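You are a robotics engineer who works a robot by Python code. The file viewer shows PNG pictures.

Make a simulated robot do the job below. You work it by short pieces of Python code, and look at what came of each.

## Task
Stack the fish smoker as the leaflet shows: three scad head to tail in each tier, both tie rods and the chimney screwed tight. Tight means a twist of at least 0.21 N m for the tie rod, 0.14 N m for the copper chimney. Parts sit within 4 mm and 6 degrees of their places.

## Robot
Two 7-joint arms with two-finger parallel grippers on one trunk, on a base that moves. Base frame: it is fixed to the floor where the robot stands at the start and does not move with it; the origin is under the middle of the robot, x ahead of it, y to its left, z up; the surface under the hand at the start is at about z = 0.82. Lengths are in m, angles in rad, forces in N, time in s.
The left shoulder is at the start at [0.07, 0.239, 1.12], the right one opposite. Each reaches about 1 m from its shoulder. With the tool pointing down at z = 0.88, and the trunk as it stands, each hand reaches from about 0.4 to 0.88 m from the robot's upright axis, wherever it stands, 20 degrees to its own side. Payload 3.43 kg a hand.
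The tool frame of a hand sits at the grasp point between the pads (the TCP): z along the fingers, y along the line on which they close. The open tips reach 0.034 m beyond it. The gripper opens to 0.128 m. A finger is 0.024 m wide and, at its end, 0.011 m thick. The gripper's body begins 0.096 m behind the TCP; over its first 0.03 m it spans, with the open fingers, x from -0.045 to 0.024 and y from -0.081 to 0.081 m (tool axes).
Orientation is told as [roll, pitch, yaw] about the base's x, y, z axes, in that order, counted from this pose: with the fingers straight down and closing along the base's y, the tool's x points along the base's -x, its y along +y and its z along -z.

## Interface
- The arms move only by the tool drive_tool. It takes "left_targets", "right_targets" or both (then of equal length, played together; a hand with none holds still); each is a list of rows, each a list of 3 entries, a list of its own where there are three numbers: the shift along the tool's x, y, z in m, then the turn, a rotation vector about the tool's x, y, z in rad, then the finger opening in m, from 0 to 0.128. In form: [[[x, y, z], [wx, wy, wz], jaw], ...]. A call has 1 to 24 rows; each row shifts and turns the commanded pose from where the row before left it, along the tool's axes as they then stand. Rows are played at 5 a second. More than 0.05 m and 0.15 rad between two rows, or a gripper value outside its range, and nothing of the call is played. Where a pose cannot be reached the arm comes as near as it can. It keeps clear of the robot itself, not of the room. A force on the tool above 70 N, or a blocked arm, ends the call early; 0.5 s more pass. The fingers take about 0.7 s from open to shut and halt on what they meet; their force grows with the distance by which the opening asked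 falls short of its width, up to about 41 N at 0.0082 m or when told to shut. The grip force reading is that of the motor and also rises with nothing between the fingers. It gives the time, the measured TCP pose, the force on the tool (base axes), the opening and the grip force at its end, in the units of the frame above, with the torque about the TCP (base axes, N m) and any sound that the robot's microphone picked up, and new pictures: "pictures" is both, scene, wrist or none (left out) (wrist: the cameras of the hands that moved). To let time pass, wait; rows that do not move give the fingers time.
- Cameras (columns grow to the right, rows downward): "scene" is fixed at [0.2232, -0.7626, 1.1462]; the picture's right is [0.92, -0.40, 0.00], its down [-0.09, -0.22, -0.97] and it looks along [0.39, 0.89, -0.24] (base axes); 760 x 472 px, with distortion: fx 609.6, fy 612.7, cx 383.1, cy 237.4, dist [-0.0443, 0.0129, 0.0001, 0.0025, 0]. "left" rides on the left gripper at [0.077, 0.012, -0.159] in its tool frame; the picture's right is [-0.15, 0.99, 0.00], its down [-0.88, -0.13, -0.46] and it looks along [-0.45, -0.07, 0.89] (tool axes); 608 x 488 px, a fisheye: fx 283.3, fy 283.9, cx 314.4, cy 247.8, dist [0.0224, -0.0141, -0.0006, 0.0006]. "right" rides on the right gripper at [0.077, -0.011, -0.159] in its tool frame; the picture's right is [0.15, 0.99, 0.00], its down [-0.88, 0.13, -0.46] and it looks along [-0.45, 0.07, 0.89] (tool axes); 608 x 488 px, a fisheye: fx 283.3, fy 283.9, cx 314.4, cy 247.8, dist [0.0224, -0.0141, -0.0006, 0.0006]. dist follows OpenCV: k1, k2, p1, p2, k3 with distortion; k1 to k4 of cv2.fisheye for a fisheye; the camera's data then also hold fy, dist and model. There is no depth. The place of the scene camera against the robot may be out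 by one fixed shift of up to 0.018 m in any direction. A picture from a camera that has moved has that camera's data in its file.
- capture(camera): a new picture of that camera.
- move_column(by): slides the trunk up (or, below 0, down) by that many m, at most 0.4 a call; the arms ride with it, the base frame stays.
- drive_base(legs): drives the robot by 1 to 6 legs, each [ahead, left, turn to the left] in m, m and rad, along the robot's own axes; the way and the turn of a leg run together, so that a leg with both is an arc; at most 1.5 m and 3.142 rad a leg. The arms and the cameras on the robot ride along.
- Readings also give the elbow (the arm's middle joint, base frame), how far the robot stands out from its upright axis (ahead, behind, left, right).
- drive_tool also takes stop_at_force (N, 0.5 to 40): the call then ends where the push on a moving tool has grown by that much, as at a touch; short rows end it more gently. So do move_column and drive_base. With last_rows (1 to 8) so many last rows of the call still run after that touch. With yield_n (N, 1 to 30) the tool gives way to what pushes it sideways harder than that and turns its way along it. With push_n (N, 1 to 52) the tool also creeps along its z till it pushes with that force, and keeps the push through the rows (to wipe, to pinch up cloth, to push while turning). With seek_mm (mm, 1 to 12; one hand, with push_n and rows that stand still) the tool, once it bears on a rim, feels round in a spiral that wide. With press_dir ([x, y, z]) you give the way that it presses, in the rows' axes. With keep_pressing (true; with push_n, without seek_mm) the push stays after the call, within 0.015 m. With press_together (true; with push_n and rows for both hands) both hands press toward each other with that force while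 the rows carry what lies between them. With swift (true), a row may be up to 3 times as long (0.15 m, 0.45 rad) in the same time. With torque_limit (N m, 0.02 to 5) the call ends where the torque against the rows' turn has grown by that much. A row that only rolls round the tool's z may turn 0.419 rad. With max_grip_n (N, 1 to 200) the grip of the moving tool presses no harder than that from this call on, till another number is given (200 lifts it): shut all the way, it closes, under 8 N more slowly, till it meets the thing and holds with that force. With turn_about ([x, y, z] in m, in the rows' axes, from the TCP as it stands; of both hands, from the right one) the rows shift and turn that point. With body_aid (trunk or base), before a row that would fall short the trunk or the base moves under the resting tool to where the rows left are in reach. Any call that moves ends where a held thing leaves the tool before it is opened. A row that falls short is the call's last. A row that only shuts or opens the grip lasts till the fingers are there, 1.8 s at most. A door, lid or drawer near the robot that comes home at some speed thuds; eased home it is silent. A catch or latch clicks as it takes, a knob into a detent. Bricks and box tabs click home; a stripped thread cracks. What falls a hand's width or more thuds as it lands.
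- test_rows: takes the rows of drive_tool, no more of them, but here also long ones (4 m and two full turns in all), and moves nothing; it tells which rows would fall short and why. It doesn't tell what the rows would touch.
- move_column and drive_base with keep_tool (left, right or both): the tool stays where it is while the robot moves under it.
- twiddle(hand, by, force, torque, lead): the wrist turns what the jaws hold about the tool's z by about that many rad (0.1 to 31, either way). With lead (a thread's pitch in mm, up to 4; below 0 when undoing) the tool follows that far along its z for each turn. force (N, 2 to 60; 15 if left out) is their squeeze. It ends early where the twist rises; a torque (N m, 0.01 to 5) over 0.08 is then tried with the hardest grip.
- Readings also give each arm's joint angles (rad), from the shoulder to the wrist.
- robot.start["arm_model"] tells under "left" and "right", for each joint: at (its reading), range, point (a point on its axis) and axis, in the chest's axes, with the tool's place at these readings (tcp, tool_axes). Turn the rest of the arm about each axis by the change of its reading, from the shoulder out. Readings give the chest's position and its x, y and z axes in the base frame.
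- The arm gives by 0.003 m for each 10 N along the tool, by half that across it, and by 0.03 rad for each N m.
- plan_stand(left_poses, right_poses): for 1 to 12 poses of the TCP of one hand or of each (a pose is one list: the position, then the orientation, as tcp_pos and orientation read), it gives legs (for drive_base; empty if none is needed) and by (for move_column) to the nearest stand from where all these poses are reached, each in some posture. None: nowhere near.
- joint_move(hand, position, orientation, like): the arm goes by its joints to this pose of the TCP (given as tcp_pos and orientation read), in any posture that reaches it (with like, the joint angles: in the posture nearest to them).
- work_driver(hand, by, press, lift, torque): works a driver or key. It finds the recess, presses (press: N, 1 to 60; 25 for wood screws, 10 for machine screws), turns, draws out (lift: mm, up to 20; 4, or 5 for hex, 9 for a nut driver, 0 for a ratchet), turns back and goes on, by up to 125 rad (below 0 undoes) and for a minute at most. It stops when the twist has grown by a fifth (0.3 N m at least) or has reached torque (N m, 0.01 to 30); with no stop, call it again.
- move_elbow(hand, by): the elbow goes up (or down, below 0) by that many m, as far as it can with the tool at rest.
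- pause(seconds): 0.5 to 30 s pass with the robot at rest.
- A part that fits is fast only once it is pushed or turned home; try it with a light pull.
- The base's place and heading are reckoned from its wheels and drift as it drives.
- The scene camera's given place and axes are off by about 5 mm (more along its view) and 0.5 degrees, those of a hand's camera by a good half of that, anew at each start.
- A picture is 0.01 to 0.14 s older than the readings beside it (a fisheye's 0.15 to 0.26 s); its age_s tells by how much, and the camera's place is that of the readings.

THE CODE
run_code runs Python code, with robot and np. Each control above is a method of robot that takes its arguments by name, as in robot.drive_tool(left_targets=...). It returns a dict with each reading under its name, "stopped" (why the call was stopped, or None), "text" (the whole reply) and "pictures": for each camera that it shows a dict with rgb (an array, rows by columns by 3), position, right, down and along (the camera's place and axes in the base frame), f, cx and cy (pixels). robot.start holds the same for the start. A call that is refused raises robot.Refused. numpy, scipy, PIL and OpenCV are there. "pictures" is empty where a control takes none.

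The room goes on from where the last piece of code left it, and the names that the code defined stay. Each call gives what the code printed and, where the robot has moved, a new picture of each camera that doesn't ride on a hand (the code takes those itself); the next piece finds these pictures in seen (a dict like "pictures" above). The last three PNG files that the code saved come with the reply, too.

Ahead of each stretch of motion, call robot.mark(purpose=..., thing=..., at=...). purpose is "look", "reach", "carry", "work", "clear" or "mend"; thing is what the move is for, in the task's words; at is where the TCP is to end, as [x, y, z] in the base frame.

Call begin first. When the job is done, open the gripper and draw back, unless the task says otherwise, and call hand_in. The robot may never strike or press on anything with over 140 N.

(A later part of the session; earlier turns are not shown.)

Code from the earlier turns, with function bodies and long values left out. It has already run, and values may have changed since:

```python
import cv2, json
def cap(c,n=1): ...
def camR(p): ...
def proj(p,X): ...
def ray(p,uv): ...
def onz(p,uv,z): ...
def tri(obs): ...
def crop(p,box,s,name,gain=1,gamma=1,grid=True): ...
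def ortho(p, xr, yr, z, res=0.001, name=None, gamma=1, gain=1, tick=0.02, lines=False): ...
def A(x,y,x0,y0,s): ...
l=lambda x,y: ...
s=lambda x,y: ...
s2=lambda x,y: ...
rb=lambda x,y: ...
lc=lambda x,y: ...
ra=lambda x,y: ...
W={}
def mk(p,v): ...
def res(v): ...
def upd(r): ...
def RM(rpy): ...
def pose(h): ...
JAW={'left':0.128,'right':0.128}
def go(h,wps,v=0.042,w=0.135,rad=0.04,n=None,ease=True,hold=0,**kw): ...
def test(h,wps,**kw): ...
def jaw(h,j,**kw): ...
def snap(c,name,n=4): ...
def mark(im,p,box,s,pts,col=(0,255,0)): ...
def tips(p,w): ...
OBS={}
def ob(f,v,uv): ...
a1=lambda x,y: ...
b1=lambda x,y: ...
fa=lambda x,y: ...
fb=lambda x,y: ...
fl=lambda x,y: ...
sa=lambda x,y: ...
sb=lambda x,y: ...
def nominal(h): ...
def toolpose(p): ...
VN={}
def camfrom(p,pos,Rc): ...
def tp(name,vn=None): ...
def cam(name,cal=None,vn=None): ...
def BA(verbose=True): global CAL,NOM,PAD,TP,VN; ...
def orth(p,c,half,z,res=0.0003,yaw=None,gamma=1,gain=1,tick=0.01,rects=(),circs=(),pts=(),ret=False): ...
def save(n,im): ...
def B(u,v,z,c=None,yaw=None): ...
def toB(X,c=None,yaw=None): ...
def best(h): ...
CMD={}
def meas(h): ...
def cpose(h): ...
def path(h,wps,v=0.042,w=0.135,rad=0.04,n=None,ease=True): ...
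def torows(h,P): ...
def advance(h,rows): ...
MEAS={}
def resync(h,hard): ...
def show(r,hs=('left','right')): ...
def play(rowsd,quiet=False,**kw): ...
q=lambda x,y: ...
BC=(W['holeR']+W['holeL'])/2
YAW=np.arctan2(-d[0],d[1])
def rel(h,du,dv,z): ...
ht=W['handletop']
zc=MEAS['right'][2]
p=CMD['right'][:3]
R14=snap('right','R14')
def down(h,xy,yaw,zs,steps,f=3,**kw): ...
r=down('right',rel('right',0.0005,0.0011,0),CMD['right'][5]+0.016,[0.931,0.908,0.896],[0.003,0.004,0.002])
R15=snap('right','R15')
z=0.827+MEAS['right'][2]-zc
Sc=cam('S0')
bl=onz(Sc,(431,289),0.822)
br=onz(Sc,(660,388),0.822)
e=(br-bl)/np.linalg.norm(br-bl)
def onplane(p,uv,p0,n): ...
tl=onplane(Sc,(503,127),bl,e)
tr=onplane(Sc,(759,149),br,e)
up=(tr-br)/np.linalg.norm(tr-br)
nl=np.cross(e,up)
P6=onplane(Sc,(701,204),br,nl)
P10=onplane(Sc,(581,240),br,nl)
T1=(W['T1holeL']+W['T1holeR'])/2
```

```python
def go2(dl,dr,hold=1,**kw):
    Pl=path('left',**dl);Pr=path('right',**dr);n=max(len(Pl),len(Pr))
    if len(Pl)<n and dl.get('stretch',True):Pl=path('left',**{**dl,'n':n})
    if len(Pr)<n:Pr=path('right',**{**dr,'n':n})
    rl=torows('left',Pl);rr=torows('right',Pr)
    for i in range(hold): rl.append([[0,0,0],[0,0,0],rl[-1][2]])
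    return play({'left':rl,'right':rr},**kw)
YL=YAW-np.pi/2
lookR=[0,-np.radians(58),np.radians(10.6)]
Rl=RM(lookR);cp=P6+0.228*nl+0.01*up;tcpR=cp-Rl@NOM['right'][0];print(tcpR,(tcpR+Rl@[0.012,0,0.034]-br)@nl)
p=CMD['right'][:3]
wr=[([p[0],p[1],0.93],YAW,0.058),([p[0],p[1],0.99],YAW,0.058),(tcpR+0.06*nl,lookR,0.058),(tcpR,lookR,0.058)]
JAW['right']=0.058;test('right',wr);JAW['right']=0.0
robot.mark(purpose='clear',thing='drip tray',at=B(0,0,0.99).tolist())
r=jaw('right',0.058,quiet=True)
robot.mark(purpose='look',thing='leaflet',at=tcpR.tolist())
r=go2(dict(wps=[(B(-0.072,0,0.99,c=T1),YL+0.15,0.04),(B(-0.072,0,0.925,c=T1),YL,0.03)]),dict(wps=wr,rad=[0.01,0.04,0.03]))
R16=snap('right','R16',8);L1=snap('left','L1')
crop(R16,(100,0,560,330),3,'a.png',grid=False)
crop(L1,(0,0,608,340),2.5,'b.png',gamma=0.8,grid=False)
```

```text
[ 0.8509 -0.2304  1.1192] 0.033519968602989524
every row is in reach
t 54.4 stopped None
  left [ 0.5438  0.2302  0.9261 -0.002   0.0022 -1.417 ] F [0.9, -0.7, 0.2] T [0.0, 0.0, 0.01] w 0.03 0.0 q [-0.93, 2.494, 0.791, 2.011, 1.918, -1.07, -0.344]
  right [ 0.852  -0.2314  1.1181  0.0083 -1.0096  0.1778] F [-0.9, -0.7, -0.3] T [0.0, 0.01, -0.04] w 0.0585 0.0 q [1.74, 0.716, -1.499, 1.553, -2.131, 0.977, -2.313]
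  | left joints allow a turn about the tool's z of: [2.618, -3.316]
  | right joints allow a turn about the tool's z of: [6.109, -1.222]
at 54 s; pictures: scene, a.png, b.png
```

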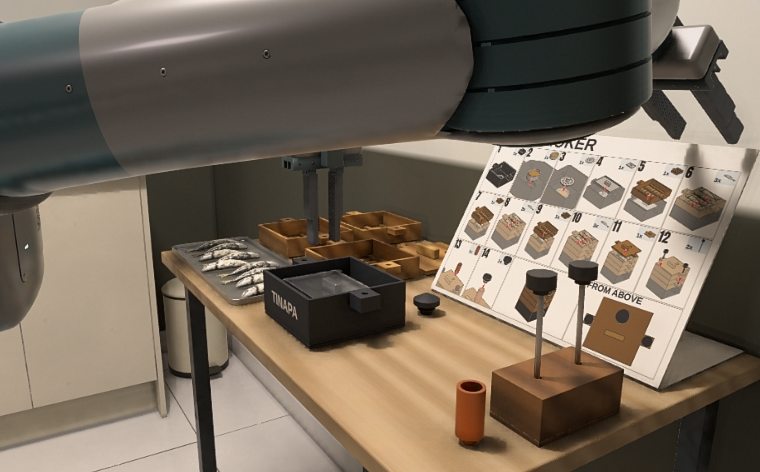

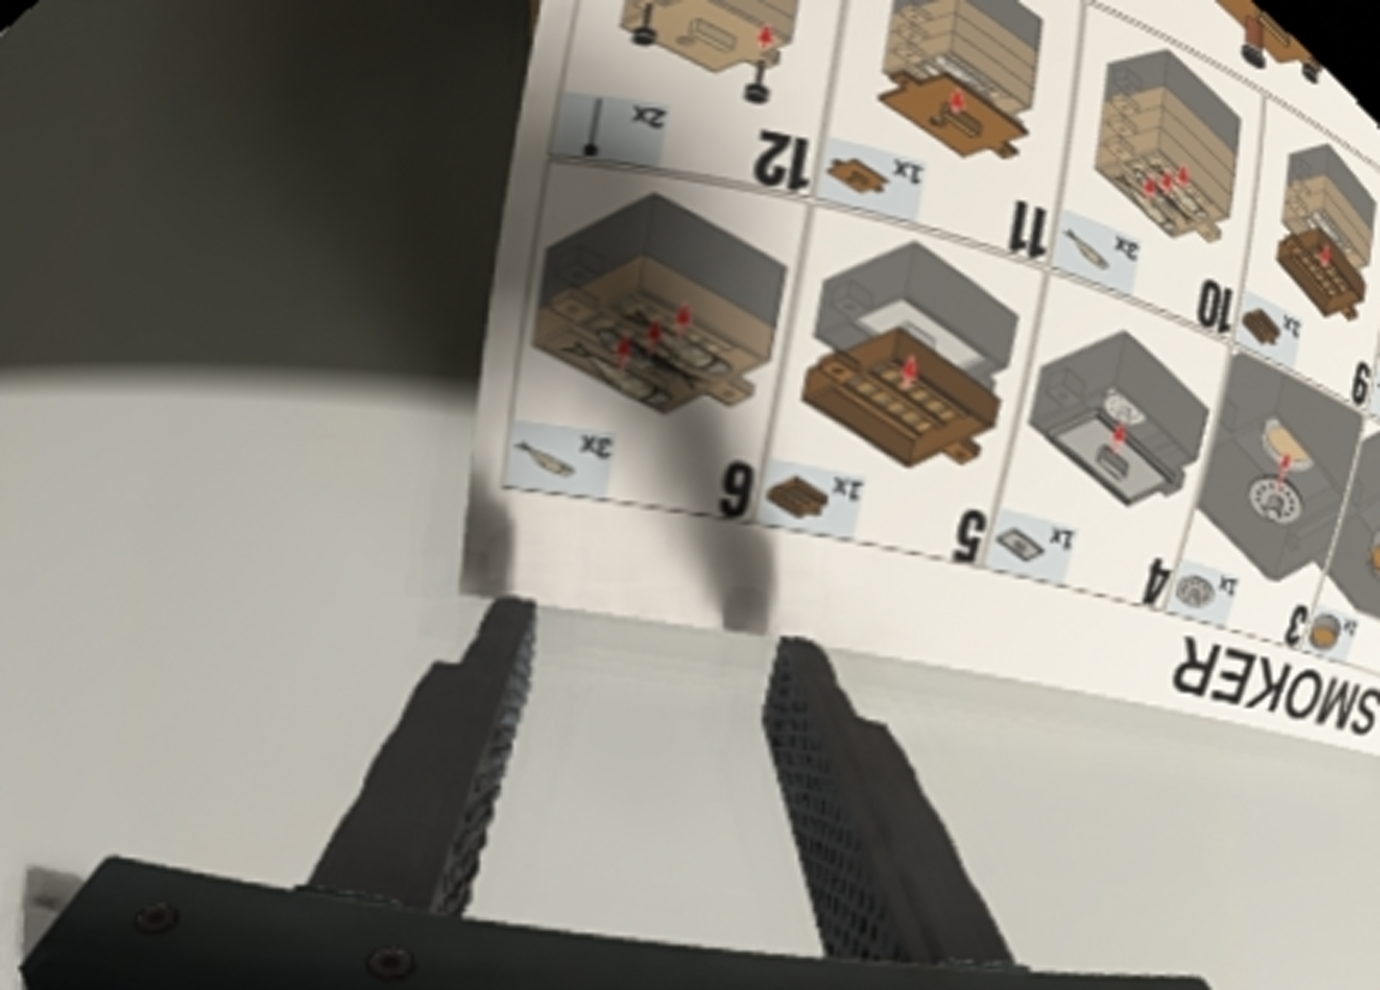

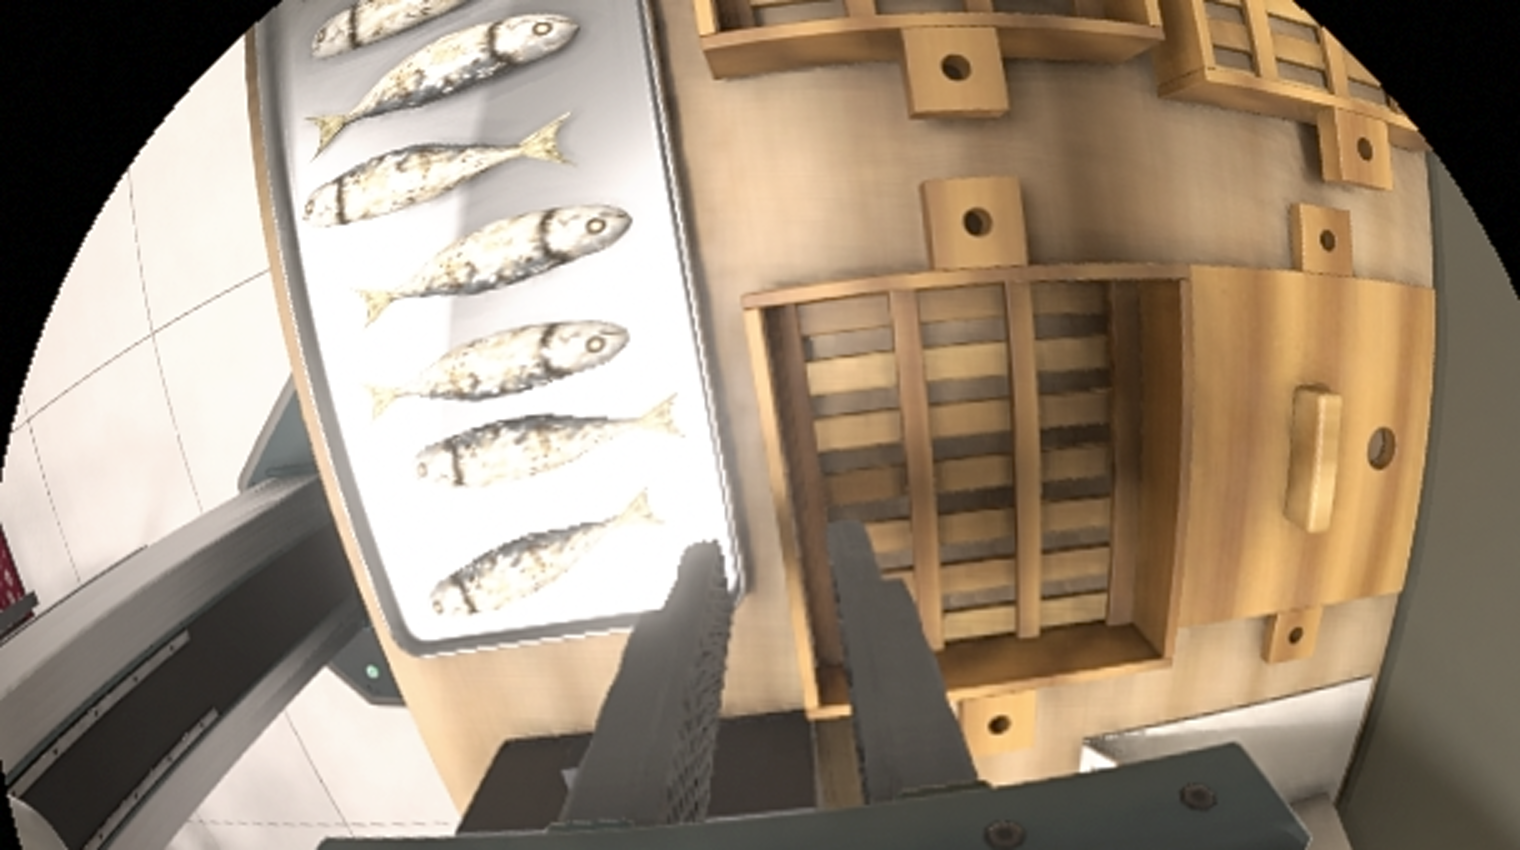

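```python
R16=snap('right','R16',20)
def flat(p,c,hw,hh,res):
    a=np.arange(-hw,hw,res);b=np.arange(hh,-hh,-res);Aa,Bb=np.meshgrid(a,b)
    Wd=c+Aa[...,None]*e+Bb[...,None]*up
    uv=proj(p,Wd).astype(np.float32);return cv2.remap(p['rgb'],uv[...,0],uv[...,1],cv2.INTER_LANCZOS4)
e=(br-bl)/np.linalg.norm(br-bl)
im=flat(cam('R16'),P6,0.04,0.04,0.00007).astype(np.float32)
im=np.clip((im/255)**0.7*330-30,0,255).astype(np.uint8);save('a.png',im)
save('b.png',flat(cam('R16'),P10,0.04,0.04,0.00009))
crop(L1,(280,0,590,315),4,'c.png',gamma=0.8)
```

```text
at 54 s; pictures: a.png, b.png, c.png
```

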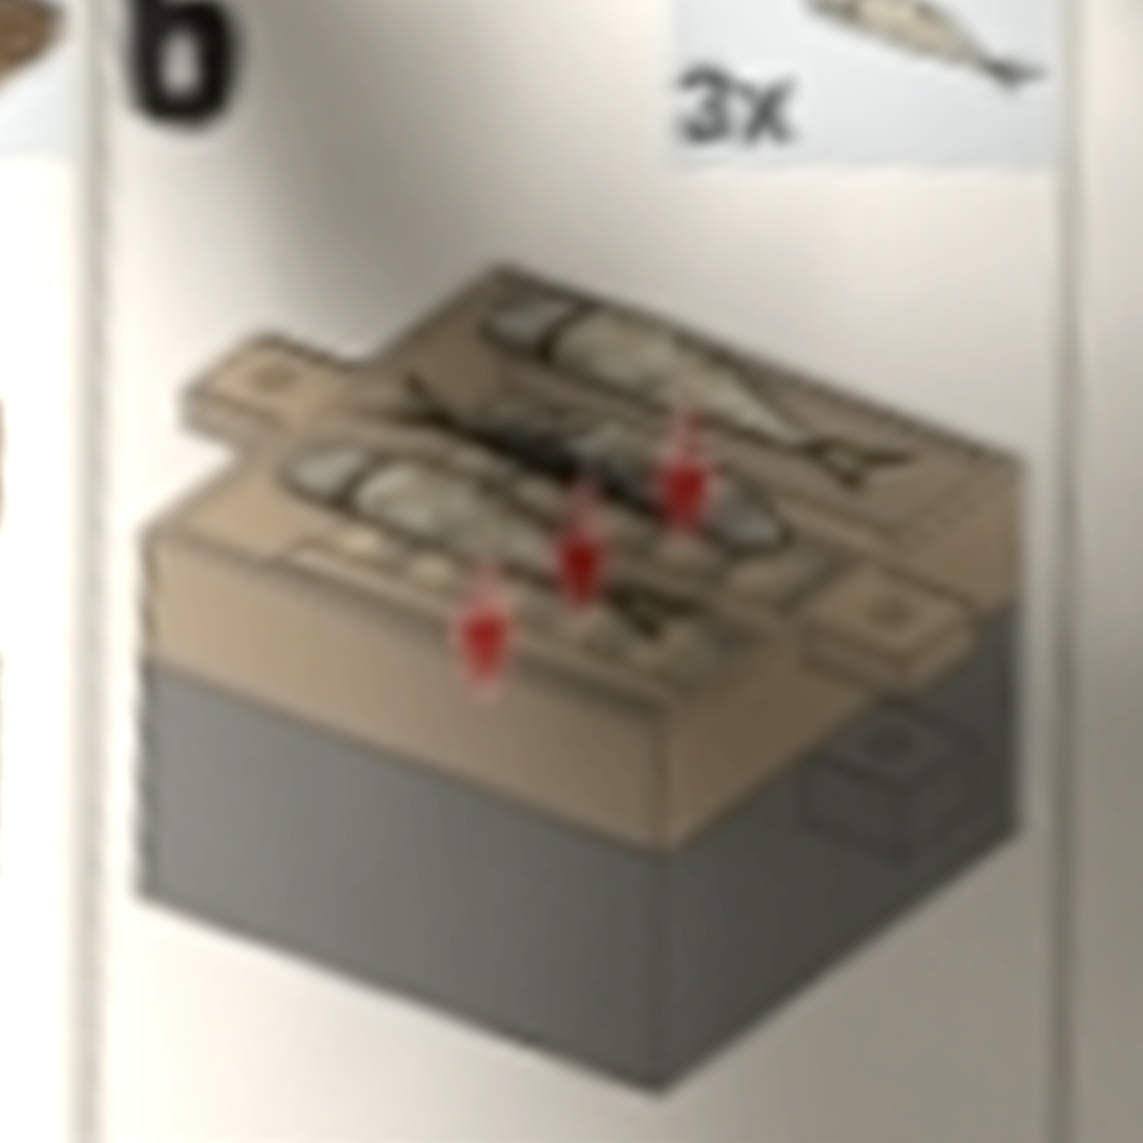

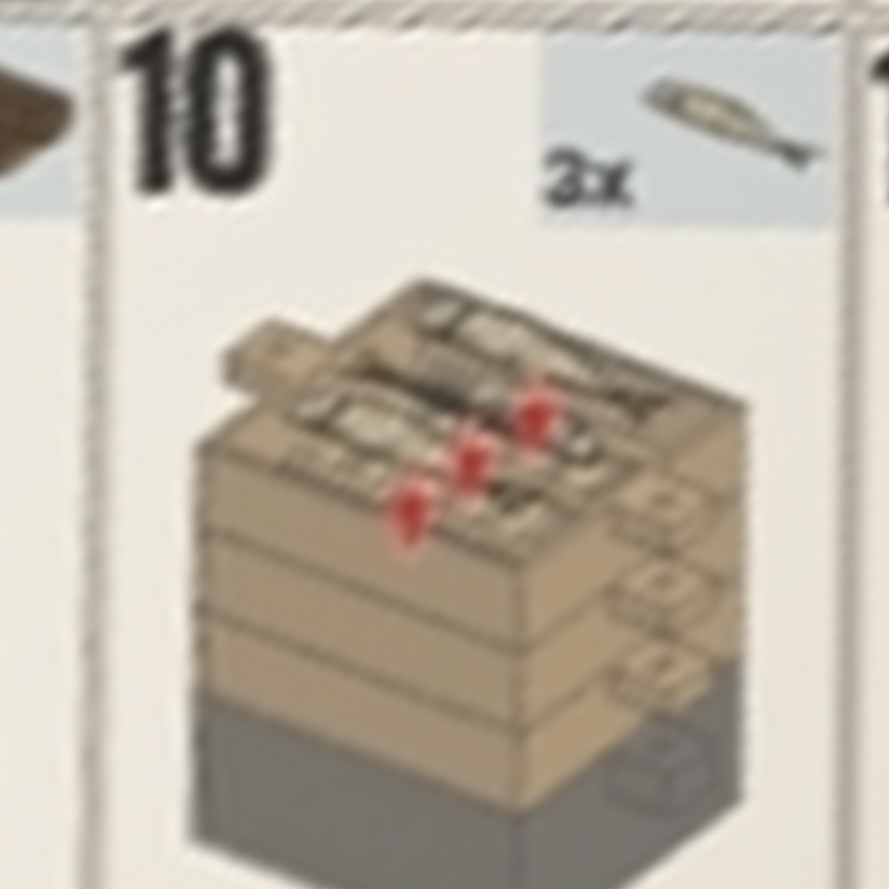

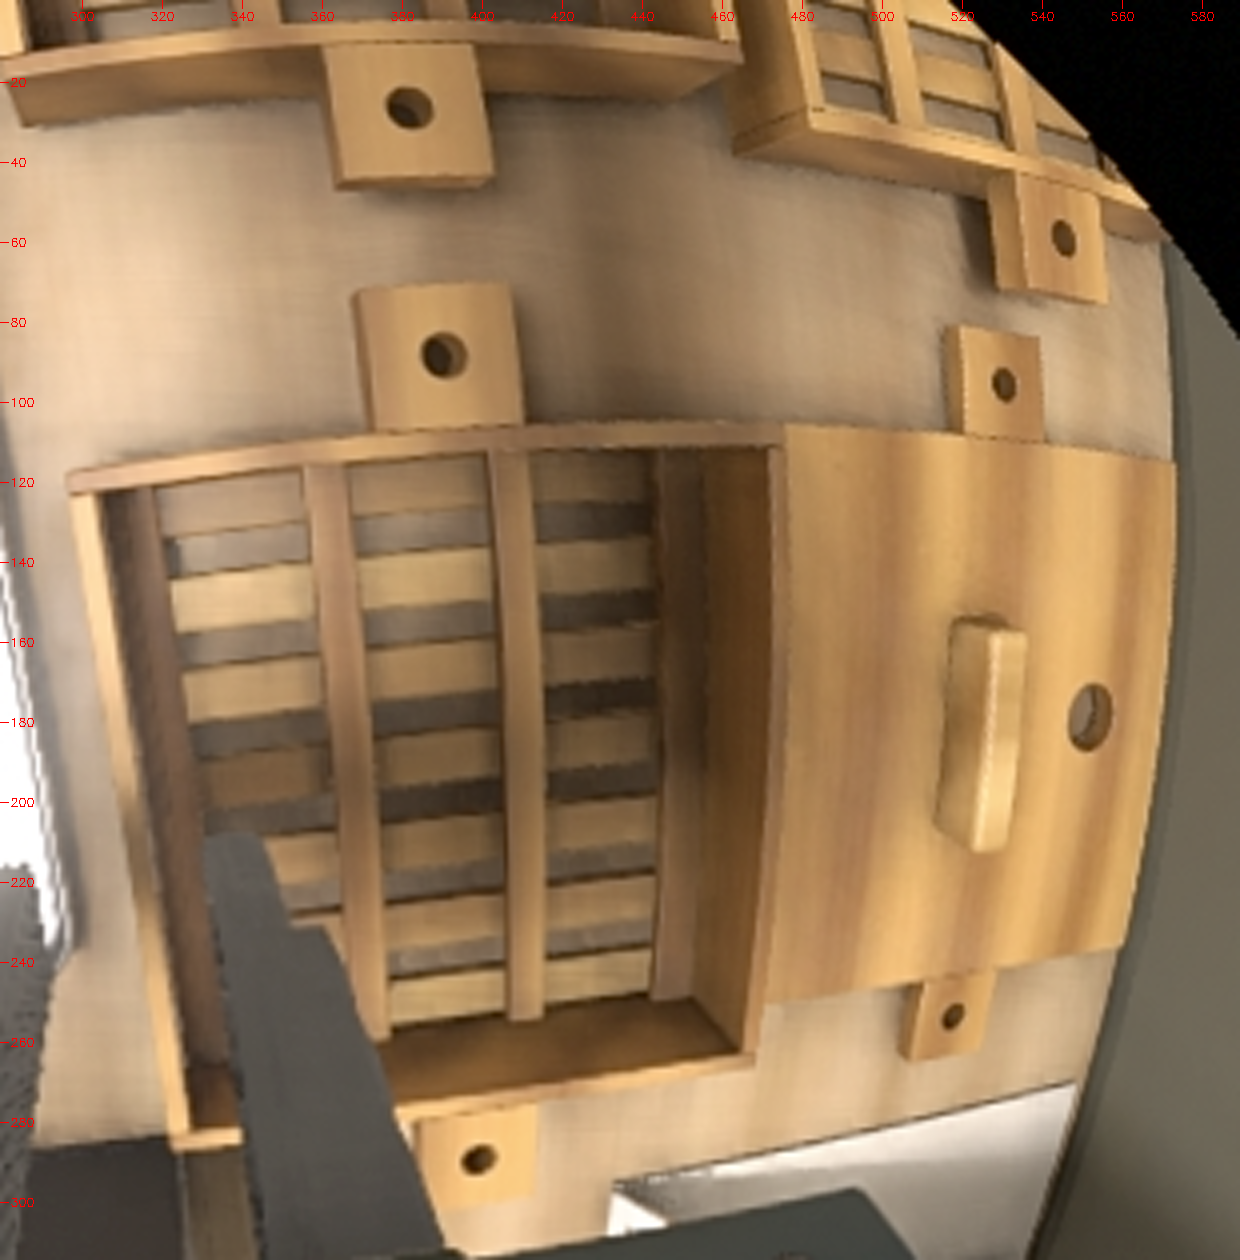

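```python
q=lambda x,y:A(x,y,280,0,4)
for k,xy in dict(T1holeL=(443,355),T1holeR=(479,1159),T2holeR=(409,107),T3holeR=(1064,238),LidholeL=(1004,384),T1nearL=(66,474),T1nearR=(172,1151),T1farL=(786,423),T1farR=(756,1065),T2farR=(742,62),T3nearR=(806,132)).items():ob(k,'L1',q(*xy))
ob('LidholeR','L1',q(953,1016));ob('LidholeR','L0',lc(344,938));ob('Lidchim','L1',q(1090,717));ob('Lidchim','L0',lc(592,970))
OBS['T1farR'].pop('L0')
q=lambda x,y:A(x,y,130,70,4)
for v,o in (('R11',dict(holeR=(228,598),holeL=(1253,736),nearR=(323,155),nearL=(1305,316))),('R14',dict(holeR=(311,516),holeL=(1179,634),nearR=(402,149),nearL=(1208,276))),('R15',dict(holeR=(232,565),holeL=(1233,718),nearR=(334,133),nearL=(1288,305)))):
    for k,xy in o.items():ob(k,v,q(*xy))
q=lambda x,y:A(x,y,100,0,3)
for k,xy in dict(holeR=(1145,623),nearR=(1282,335),farR=(1086,891),chimtop=(73,321),blknearL=(171,520),blocknearLb=(254,480),tblnearR=(54,47)).items():ob(k,'R13',q(*xy))
BA(False)
BC=(W['holeR']+W['holeL'])/2;d=W['holeL']-W['holeR'];YAW=np.arctan2(-d[0],d[1]);print(BC,np.degrees(YAW),np.linalg.norm(d))
TC={}
for k in ('T1','T2','T3','Lid'):
    c=(W[k+'holeL']+W[k+'holeR'])/2;d=W[k+'holeL']-W[k+'holeR'];TC[k]=(c,np.arctan2(-d[0],d[1]));print(k,c,np.degrees(TC[k][1]),np.linalg.norm(d))
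print(W['Lidchim'],toB(W['Lidchim'],*TC['Lid']),VN['L1'])
c,y=TC['T1']
save('a.png',orth(cam('L1'),c,(0.09,0.11),c[2],0.0002,yaw=y,rects=[(-.074,.074,-.0765,.0765),(-.0695,.0695,-.072,.072)],pts=[(0,.0913),(0,-.0913)]))
save('b.png',np.hstack([orth(cam(v),c,(0.085,0.05),0.832,0.0002,yaw=y) for v in('L1','L0','R0')]))
```

```text
cal {'left': array([ 0.0014,  0.0023,  0.0013, -0.0007,  0.0024, -0.0037]), 'right': array([ 0.0002, -0.0029, -0.0016, -0.0023, -0.007 , -0.0017]), 'scene': array([ 0.004 ,  0.0192,  0.0041, -0.007 , -0.0045, -0.0056])} [0.0115 0.034 ] rms 0.7098478796011739
[0.496  0.0472 0.8879] 8.84692761502593 0.18300517614238543
T1 [0.617  0.2424 0.8599] 8.788038555293369 0.18346875797709497
T2 [0.5818 0.4741 0.8598] 8.675954641712835 0.18338883824636115
T3 [0.7448 0.4851 0.8603] 9.11874972094447 0.18275177428292536
Lid [0.7793 0.2675 0.8309] 8.620783299336717 0.18322047238007522
[0.8192 0.2734 0.8304] [ 0.0404 -0.0001  0.8304] [-0.     -0.     -0.      0.0001 -0.0001 -0.0001]
at 54 s; pictures: a.png, b.png
```

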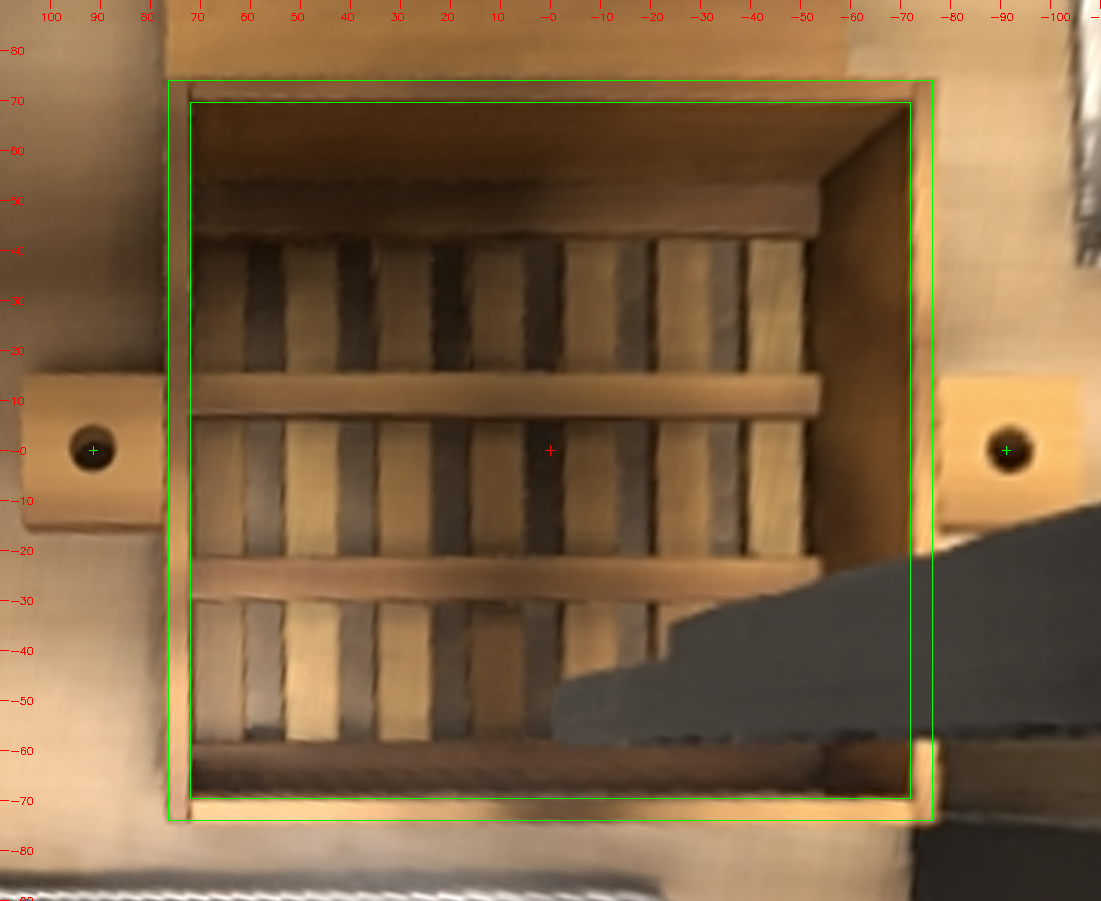

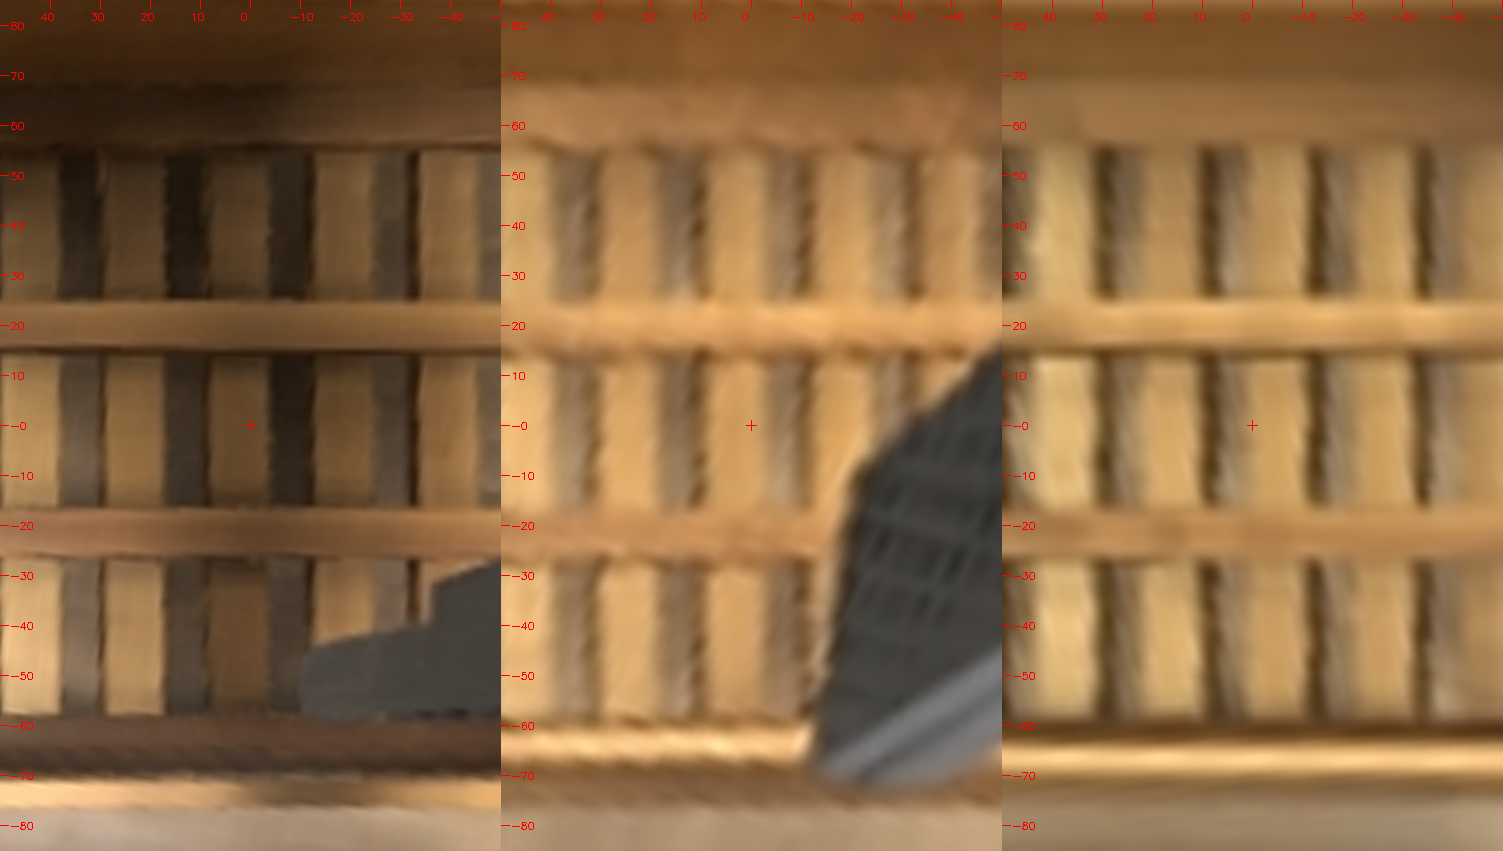

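```python
robot.mark(purpose='clear',thing='leaflet',at=[0.58,-0.22,1.11])
r=go('right',[([0.58,-0.22,1.11],YAW,0.058)],hold=1)
c,y=TC['T1'];g=B(-0.0722,0,0.873,c,y)
robot.mark(purpose='reach',thing='first tier',at=g.tolist())
r=down('left',g,y-np.pi/2,[0.873],[0.015],f=5)
assert not r['stopped']
r=jaw('left',0.0,max_grip_n=200)
L2=snap('left','L2');R17=snap('right','R17')
save('a.png',orth(cam('L2'),c,(0.09,0.11),c[2],0.0002,yaw=y,rects=[(-.074,.074,-.0765,.0765),(-.0695,.0695,-.072,.072)],pts=[(0,.0915),(0,-.0915)]))
crop(R17,(300,20,608,320),4,'b.png',gamma=0.8)
```

```text
t 57.4 stopped None
  right [ 0.58   -0.2207  1.1101 -0.0002 -0.0001  0.1542] F [-0.7, -0.2, -0.9] T [-0.02, 0.01, -0.01] w 0.0585 0.0 q [1.974, 0.7, -1.541, 1.717, -1.22, 1.805, -2.232]
  | right joints allow a turn about the tool's z of: [5.585, -0.698]
t 59.9 stopped None
  left [ 0.5435  0.2317  0.8727 -0.0037  0.0038 -1.418 ] F [1.1, -0.1, 0.5] T [-0.01, -0.02, -0.04] w 0.03 0.2 q [-1.011, 2.515, 0.745, 2.016, 1.826, -0.984, -0.297]
  | left joints allow a turn about the tool's z of: [2.618, -3.316]
t 60.4 stopped None
  left [ 0.5432  0.232   0.8735  0.0031 -0.0008 -1.4168] F [-0.19, -0.24, -0.48] T [-0.02, 0.14, -0.01] w 0.004 41.4 q [-1.009, 2.512, 0.744, 2.021, 1.819, -0.979, -0.291]
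  | left joints allow a turn about the tool's z of: [2.618, -3.316]
at 60 s; pictures: scene, a.png, b.png
```

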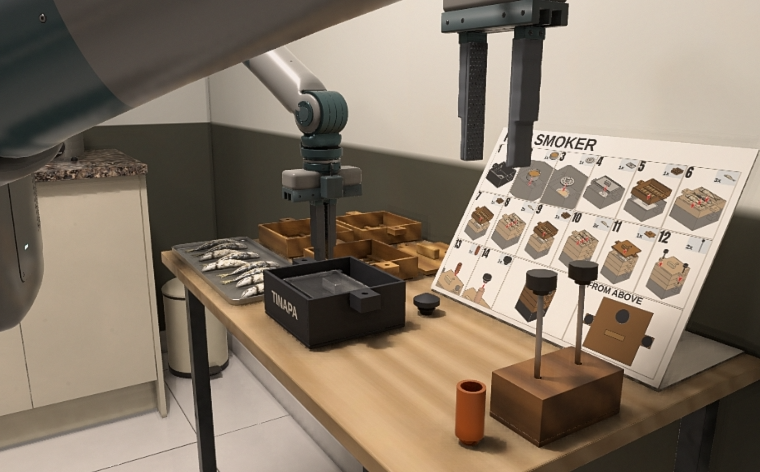

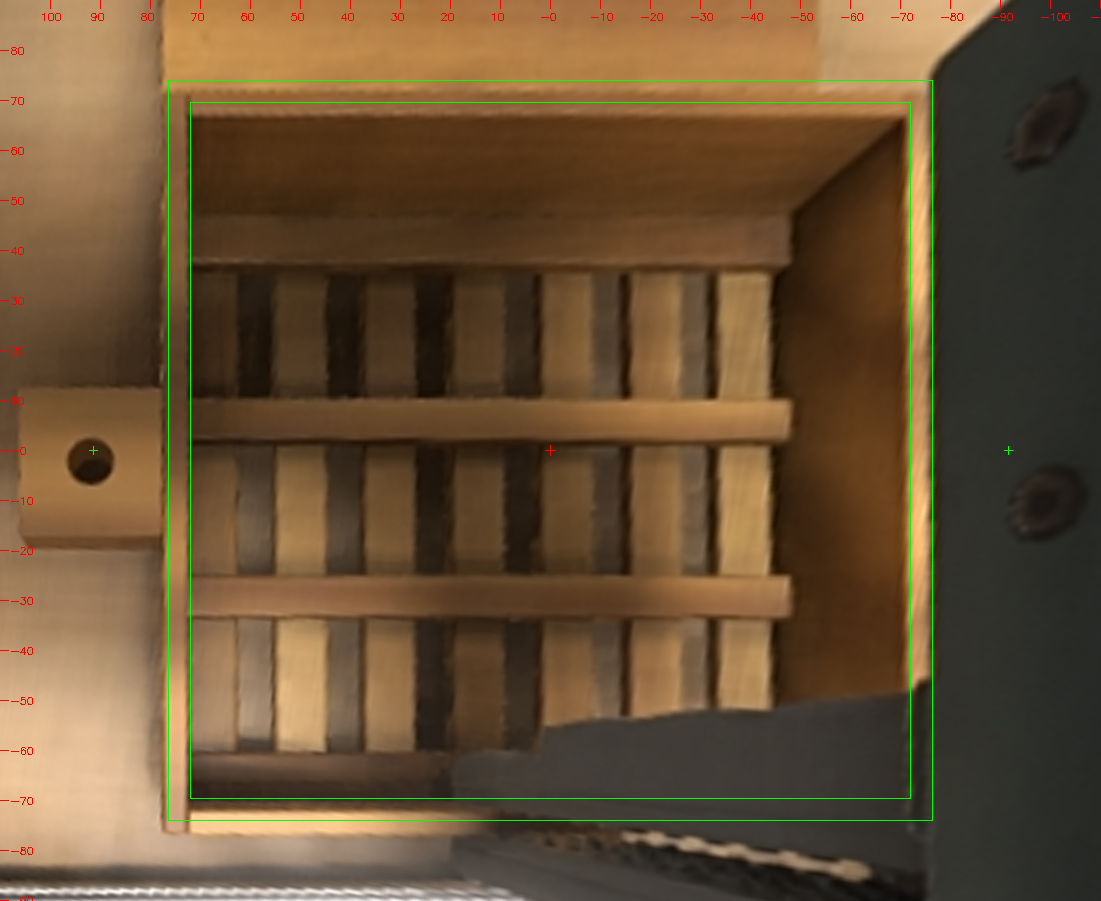

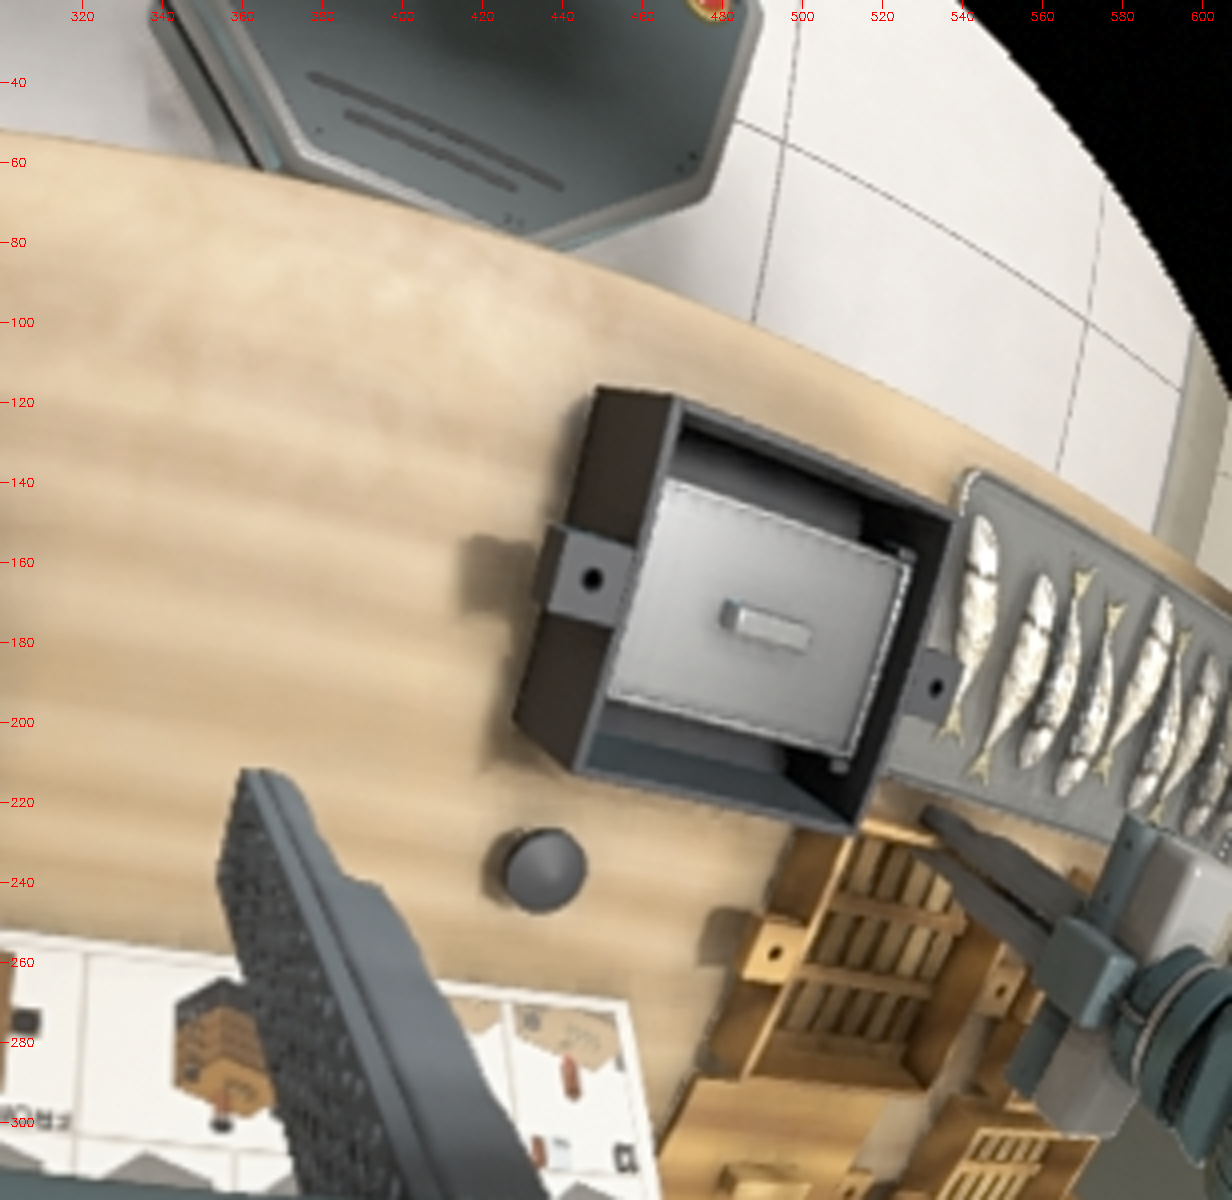

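```python
zc=MEAS['left'][2];p=CMD['left'][:3];YL=YAW-np.pi/2
robot.mark(purpose='carry',thing='first tier',at=B(-0.0722,0.0005,0.938).tolist())
r=go('left',[([p[0],p[1],0.975],None,None),(B(-0.0722,0.0005,0.975),YL,None),(B(-0.0722,0.0005,0.955),YL,None)],v=0.035,rad=[0.025,0.02],hold=1)
L3=snap('left','L3');R18=snap('right','R18');S5=snap('scene','S5')
crop(L3,(240,0,608,320),4,'a.png',gamma=0.7)
crop(R18,(400,90,590,260),6,'b.png',gamma=0.7)
crop(S5,(250,200,420,360),7,'c.png',gamma=0.6)
```

```text
!! off by [ 0.0496  0.0817  0.0216  0.0018 -0.0015 -0.0002]
t 62.7 stopped None
  left [ 0.4742  0.1183  0.9766  0.0018 -0.0015 -1.4166] F [-0.3, -0.3, -2.2] T [0.01, 0.11, 0.02] w 0.004 41.0 q [-1.152, 2.56, 1.335, 2.157, 1.861, -1.382, 0.089]
  | left hand out of reach, approached as far as the arm can: row 8 (row 8: joint 1, 2 at its end (1 is at the shoulder); short by 0.035 m and 0.0 rad)
  | left joints allow a turn about the tool's z of: [2.967, -2.793]
at 63 s; pictures: scene, a.png, b.png, c.png
```

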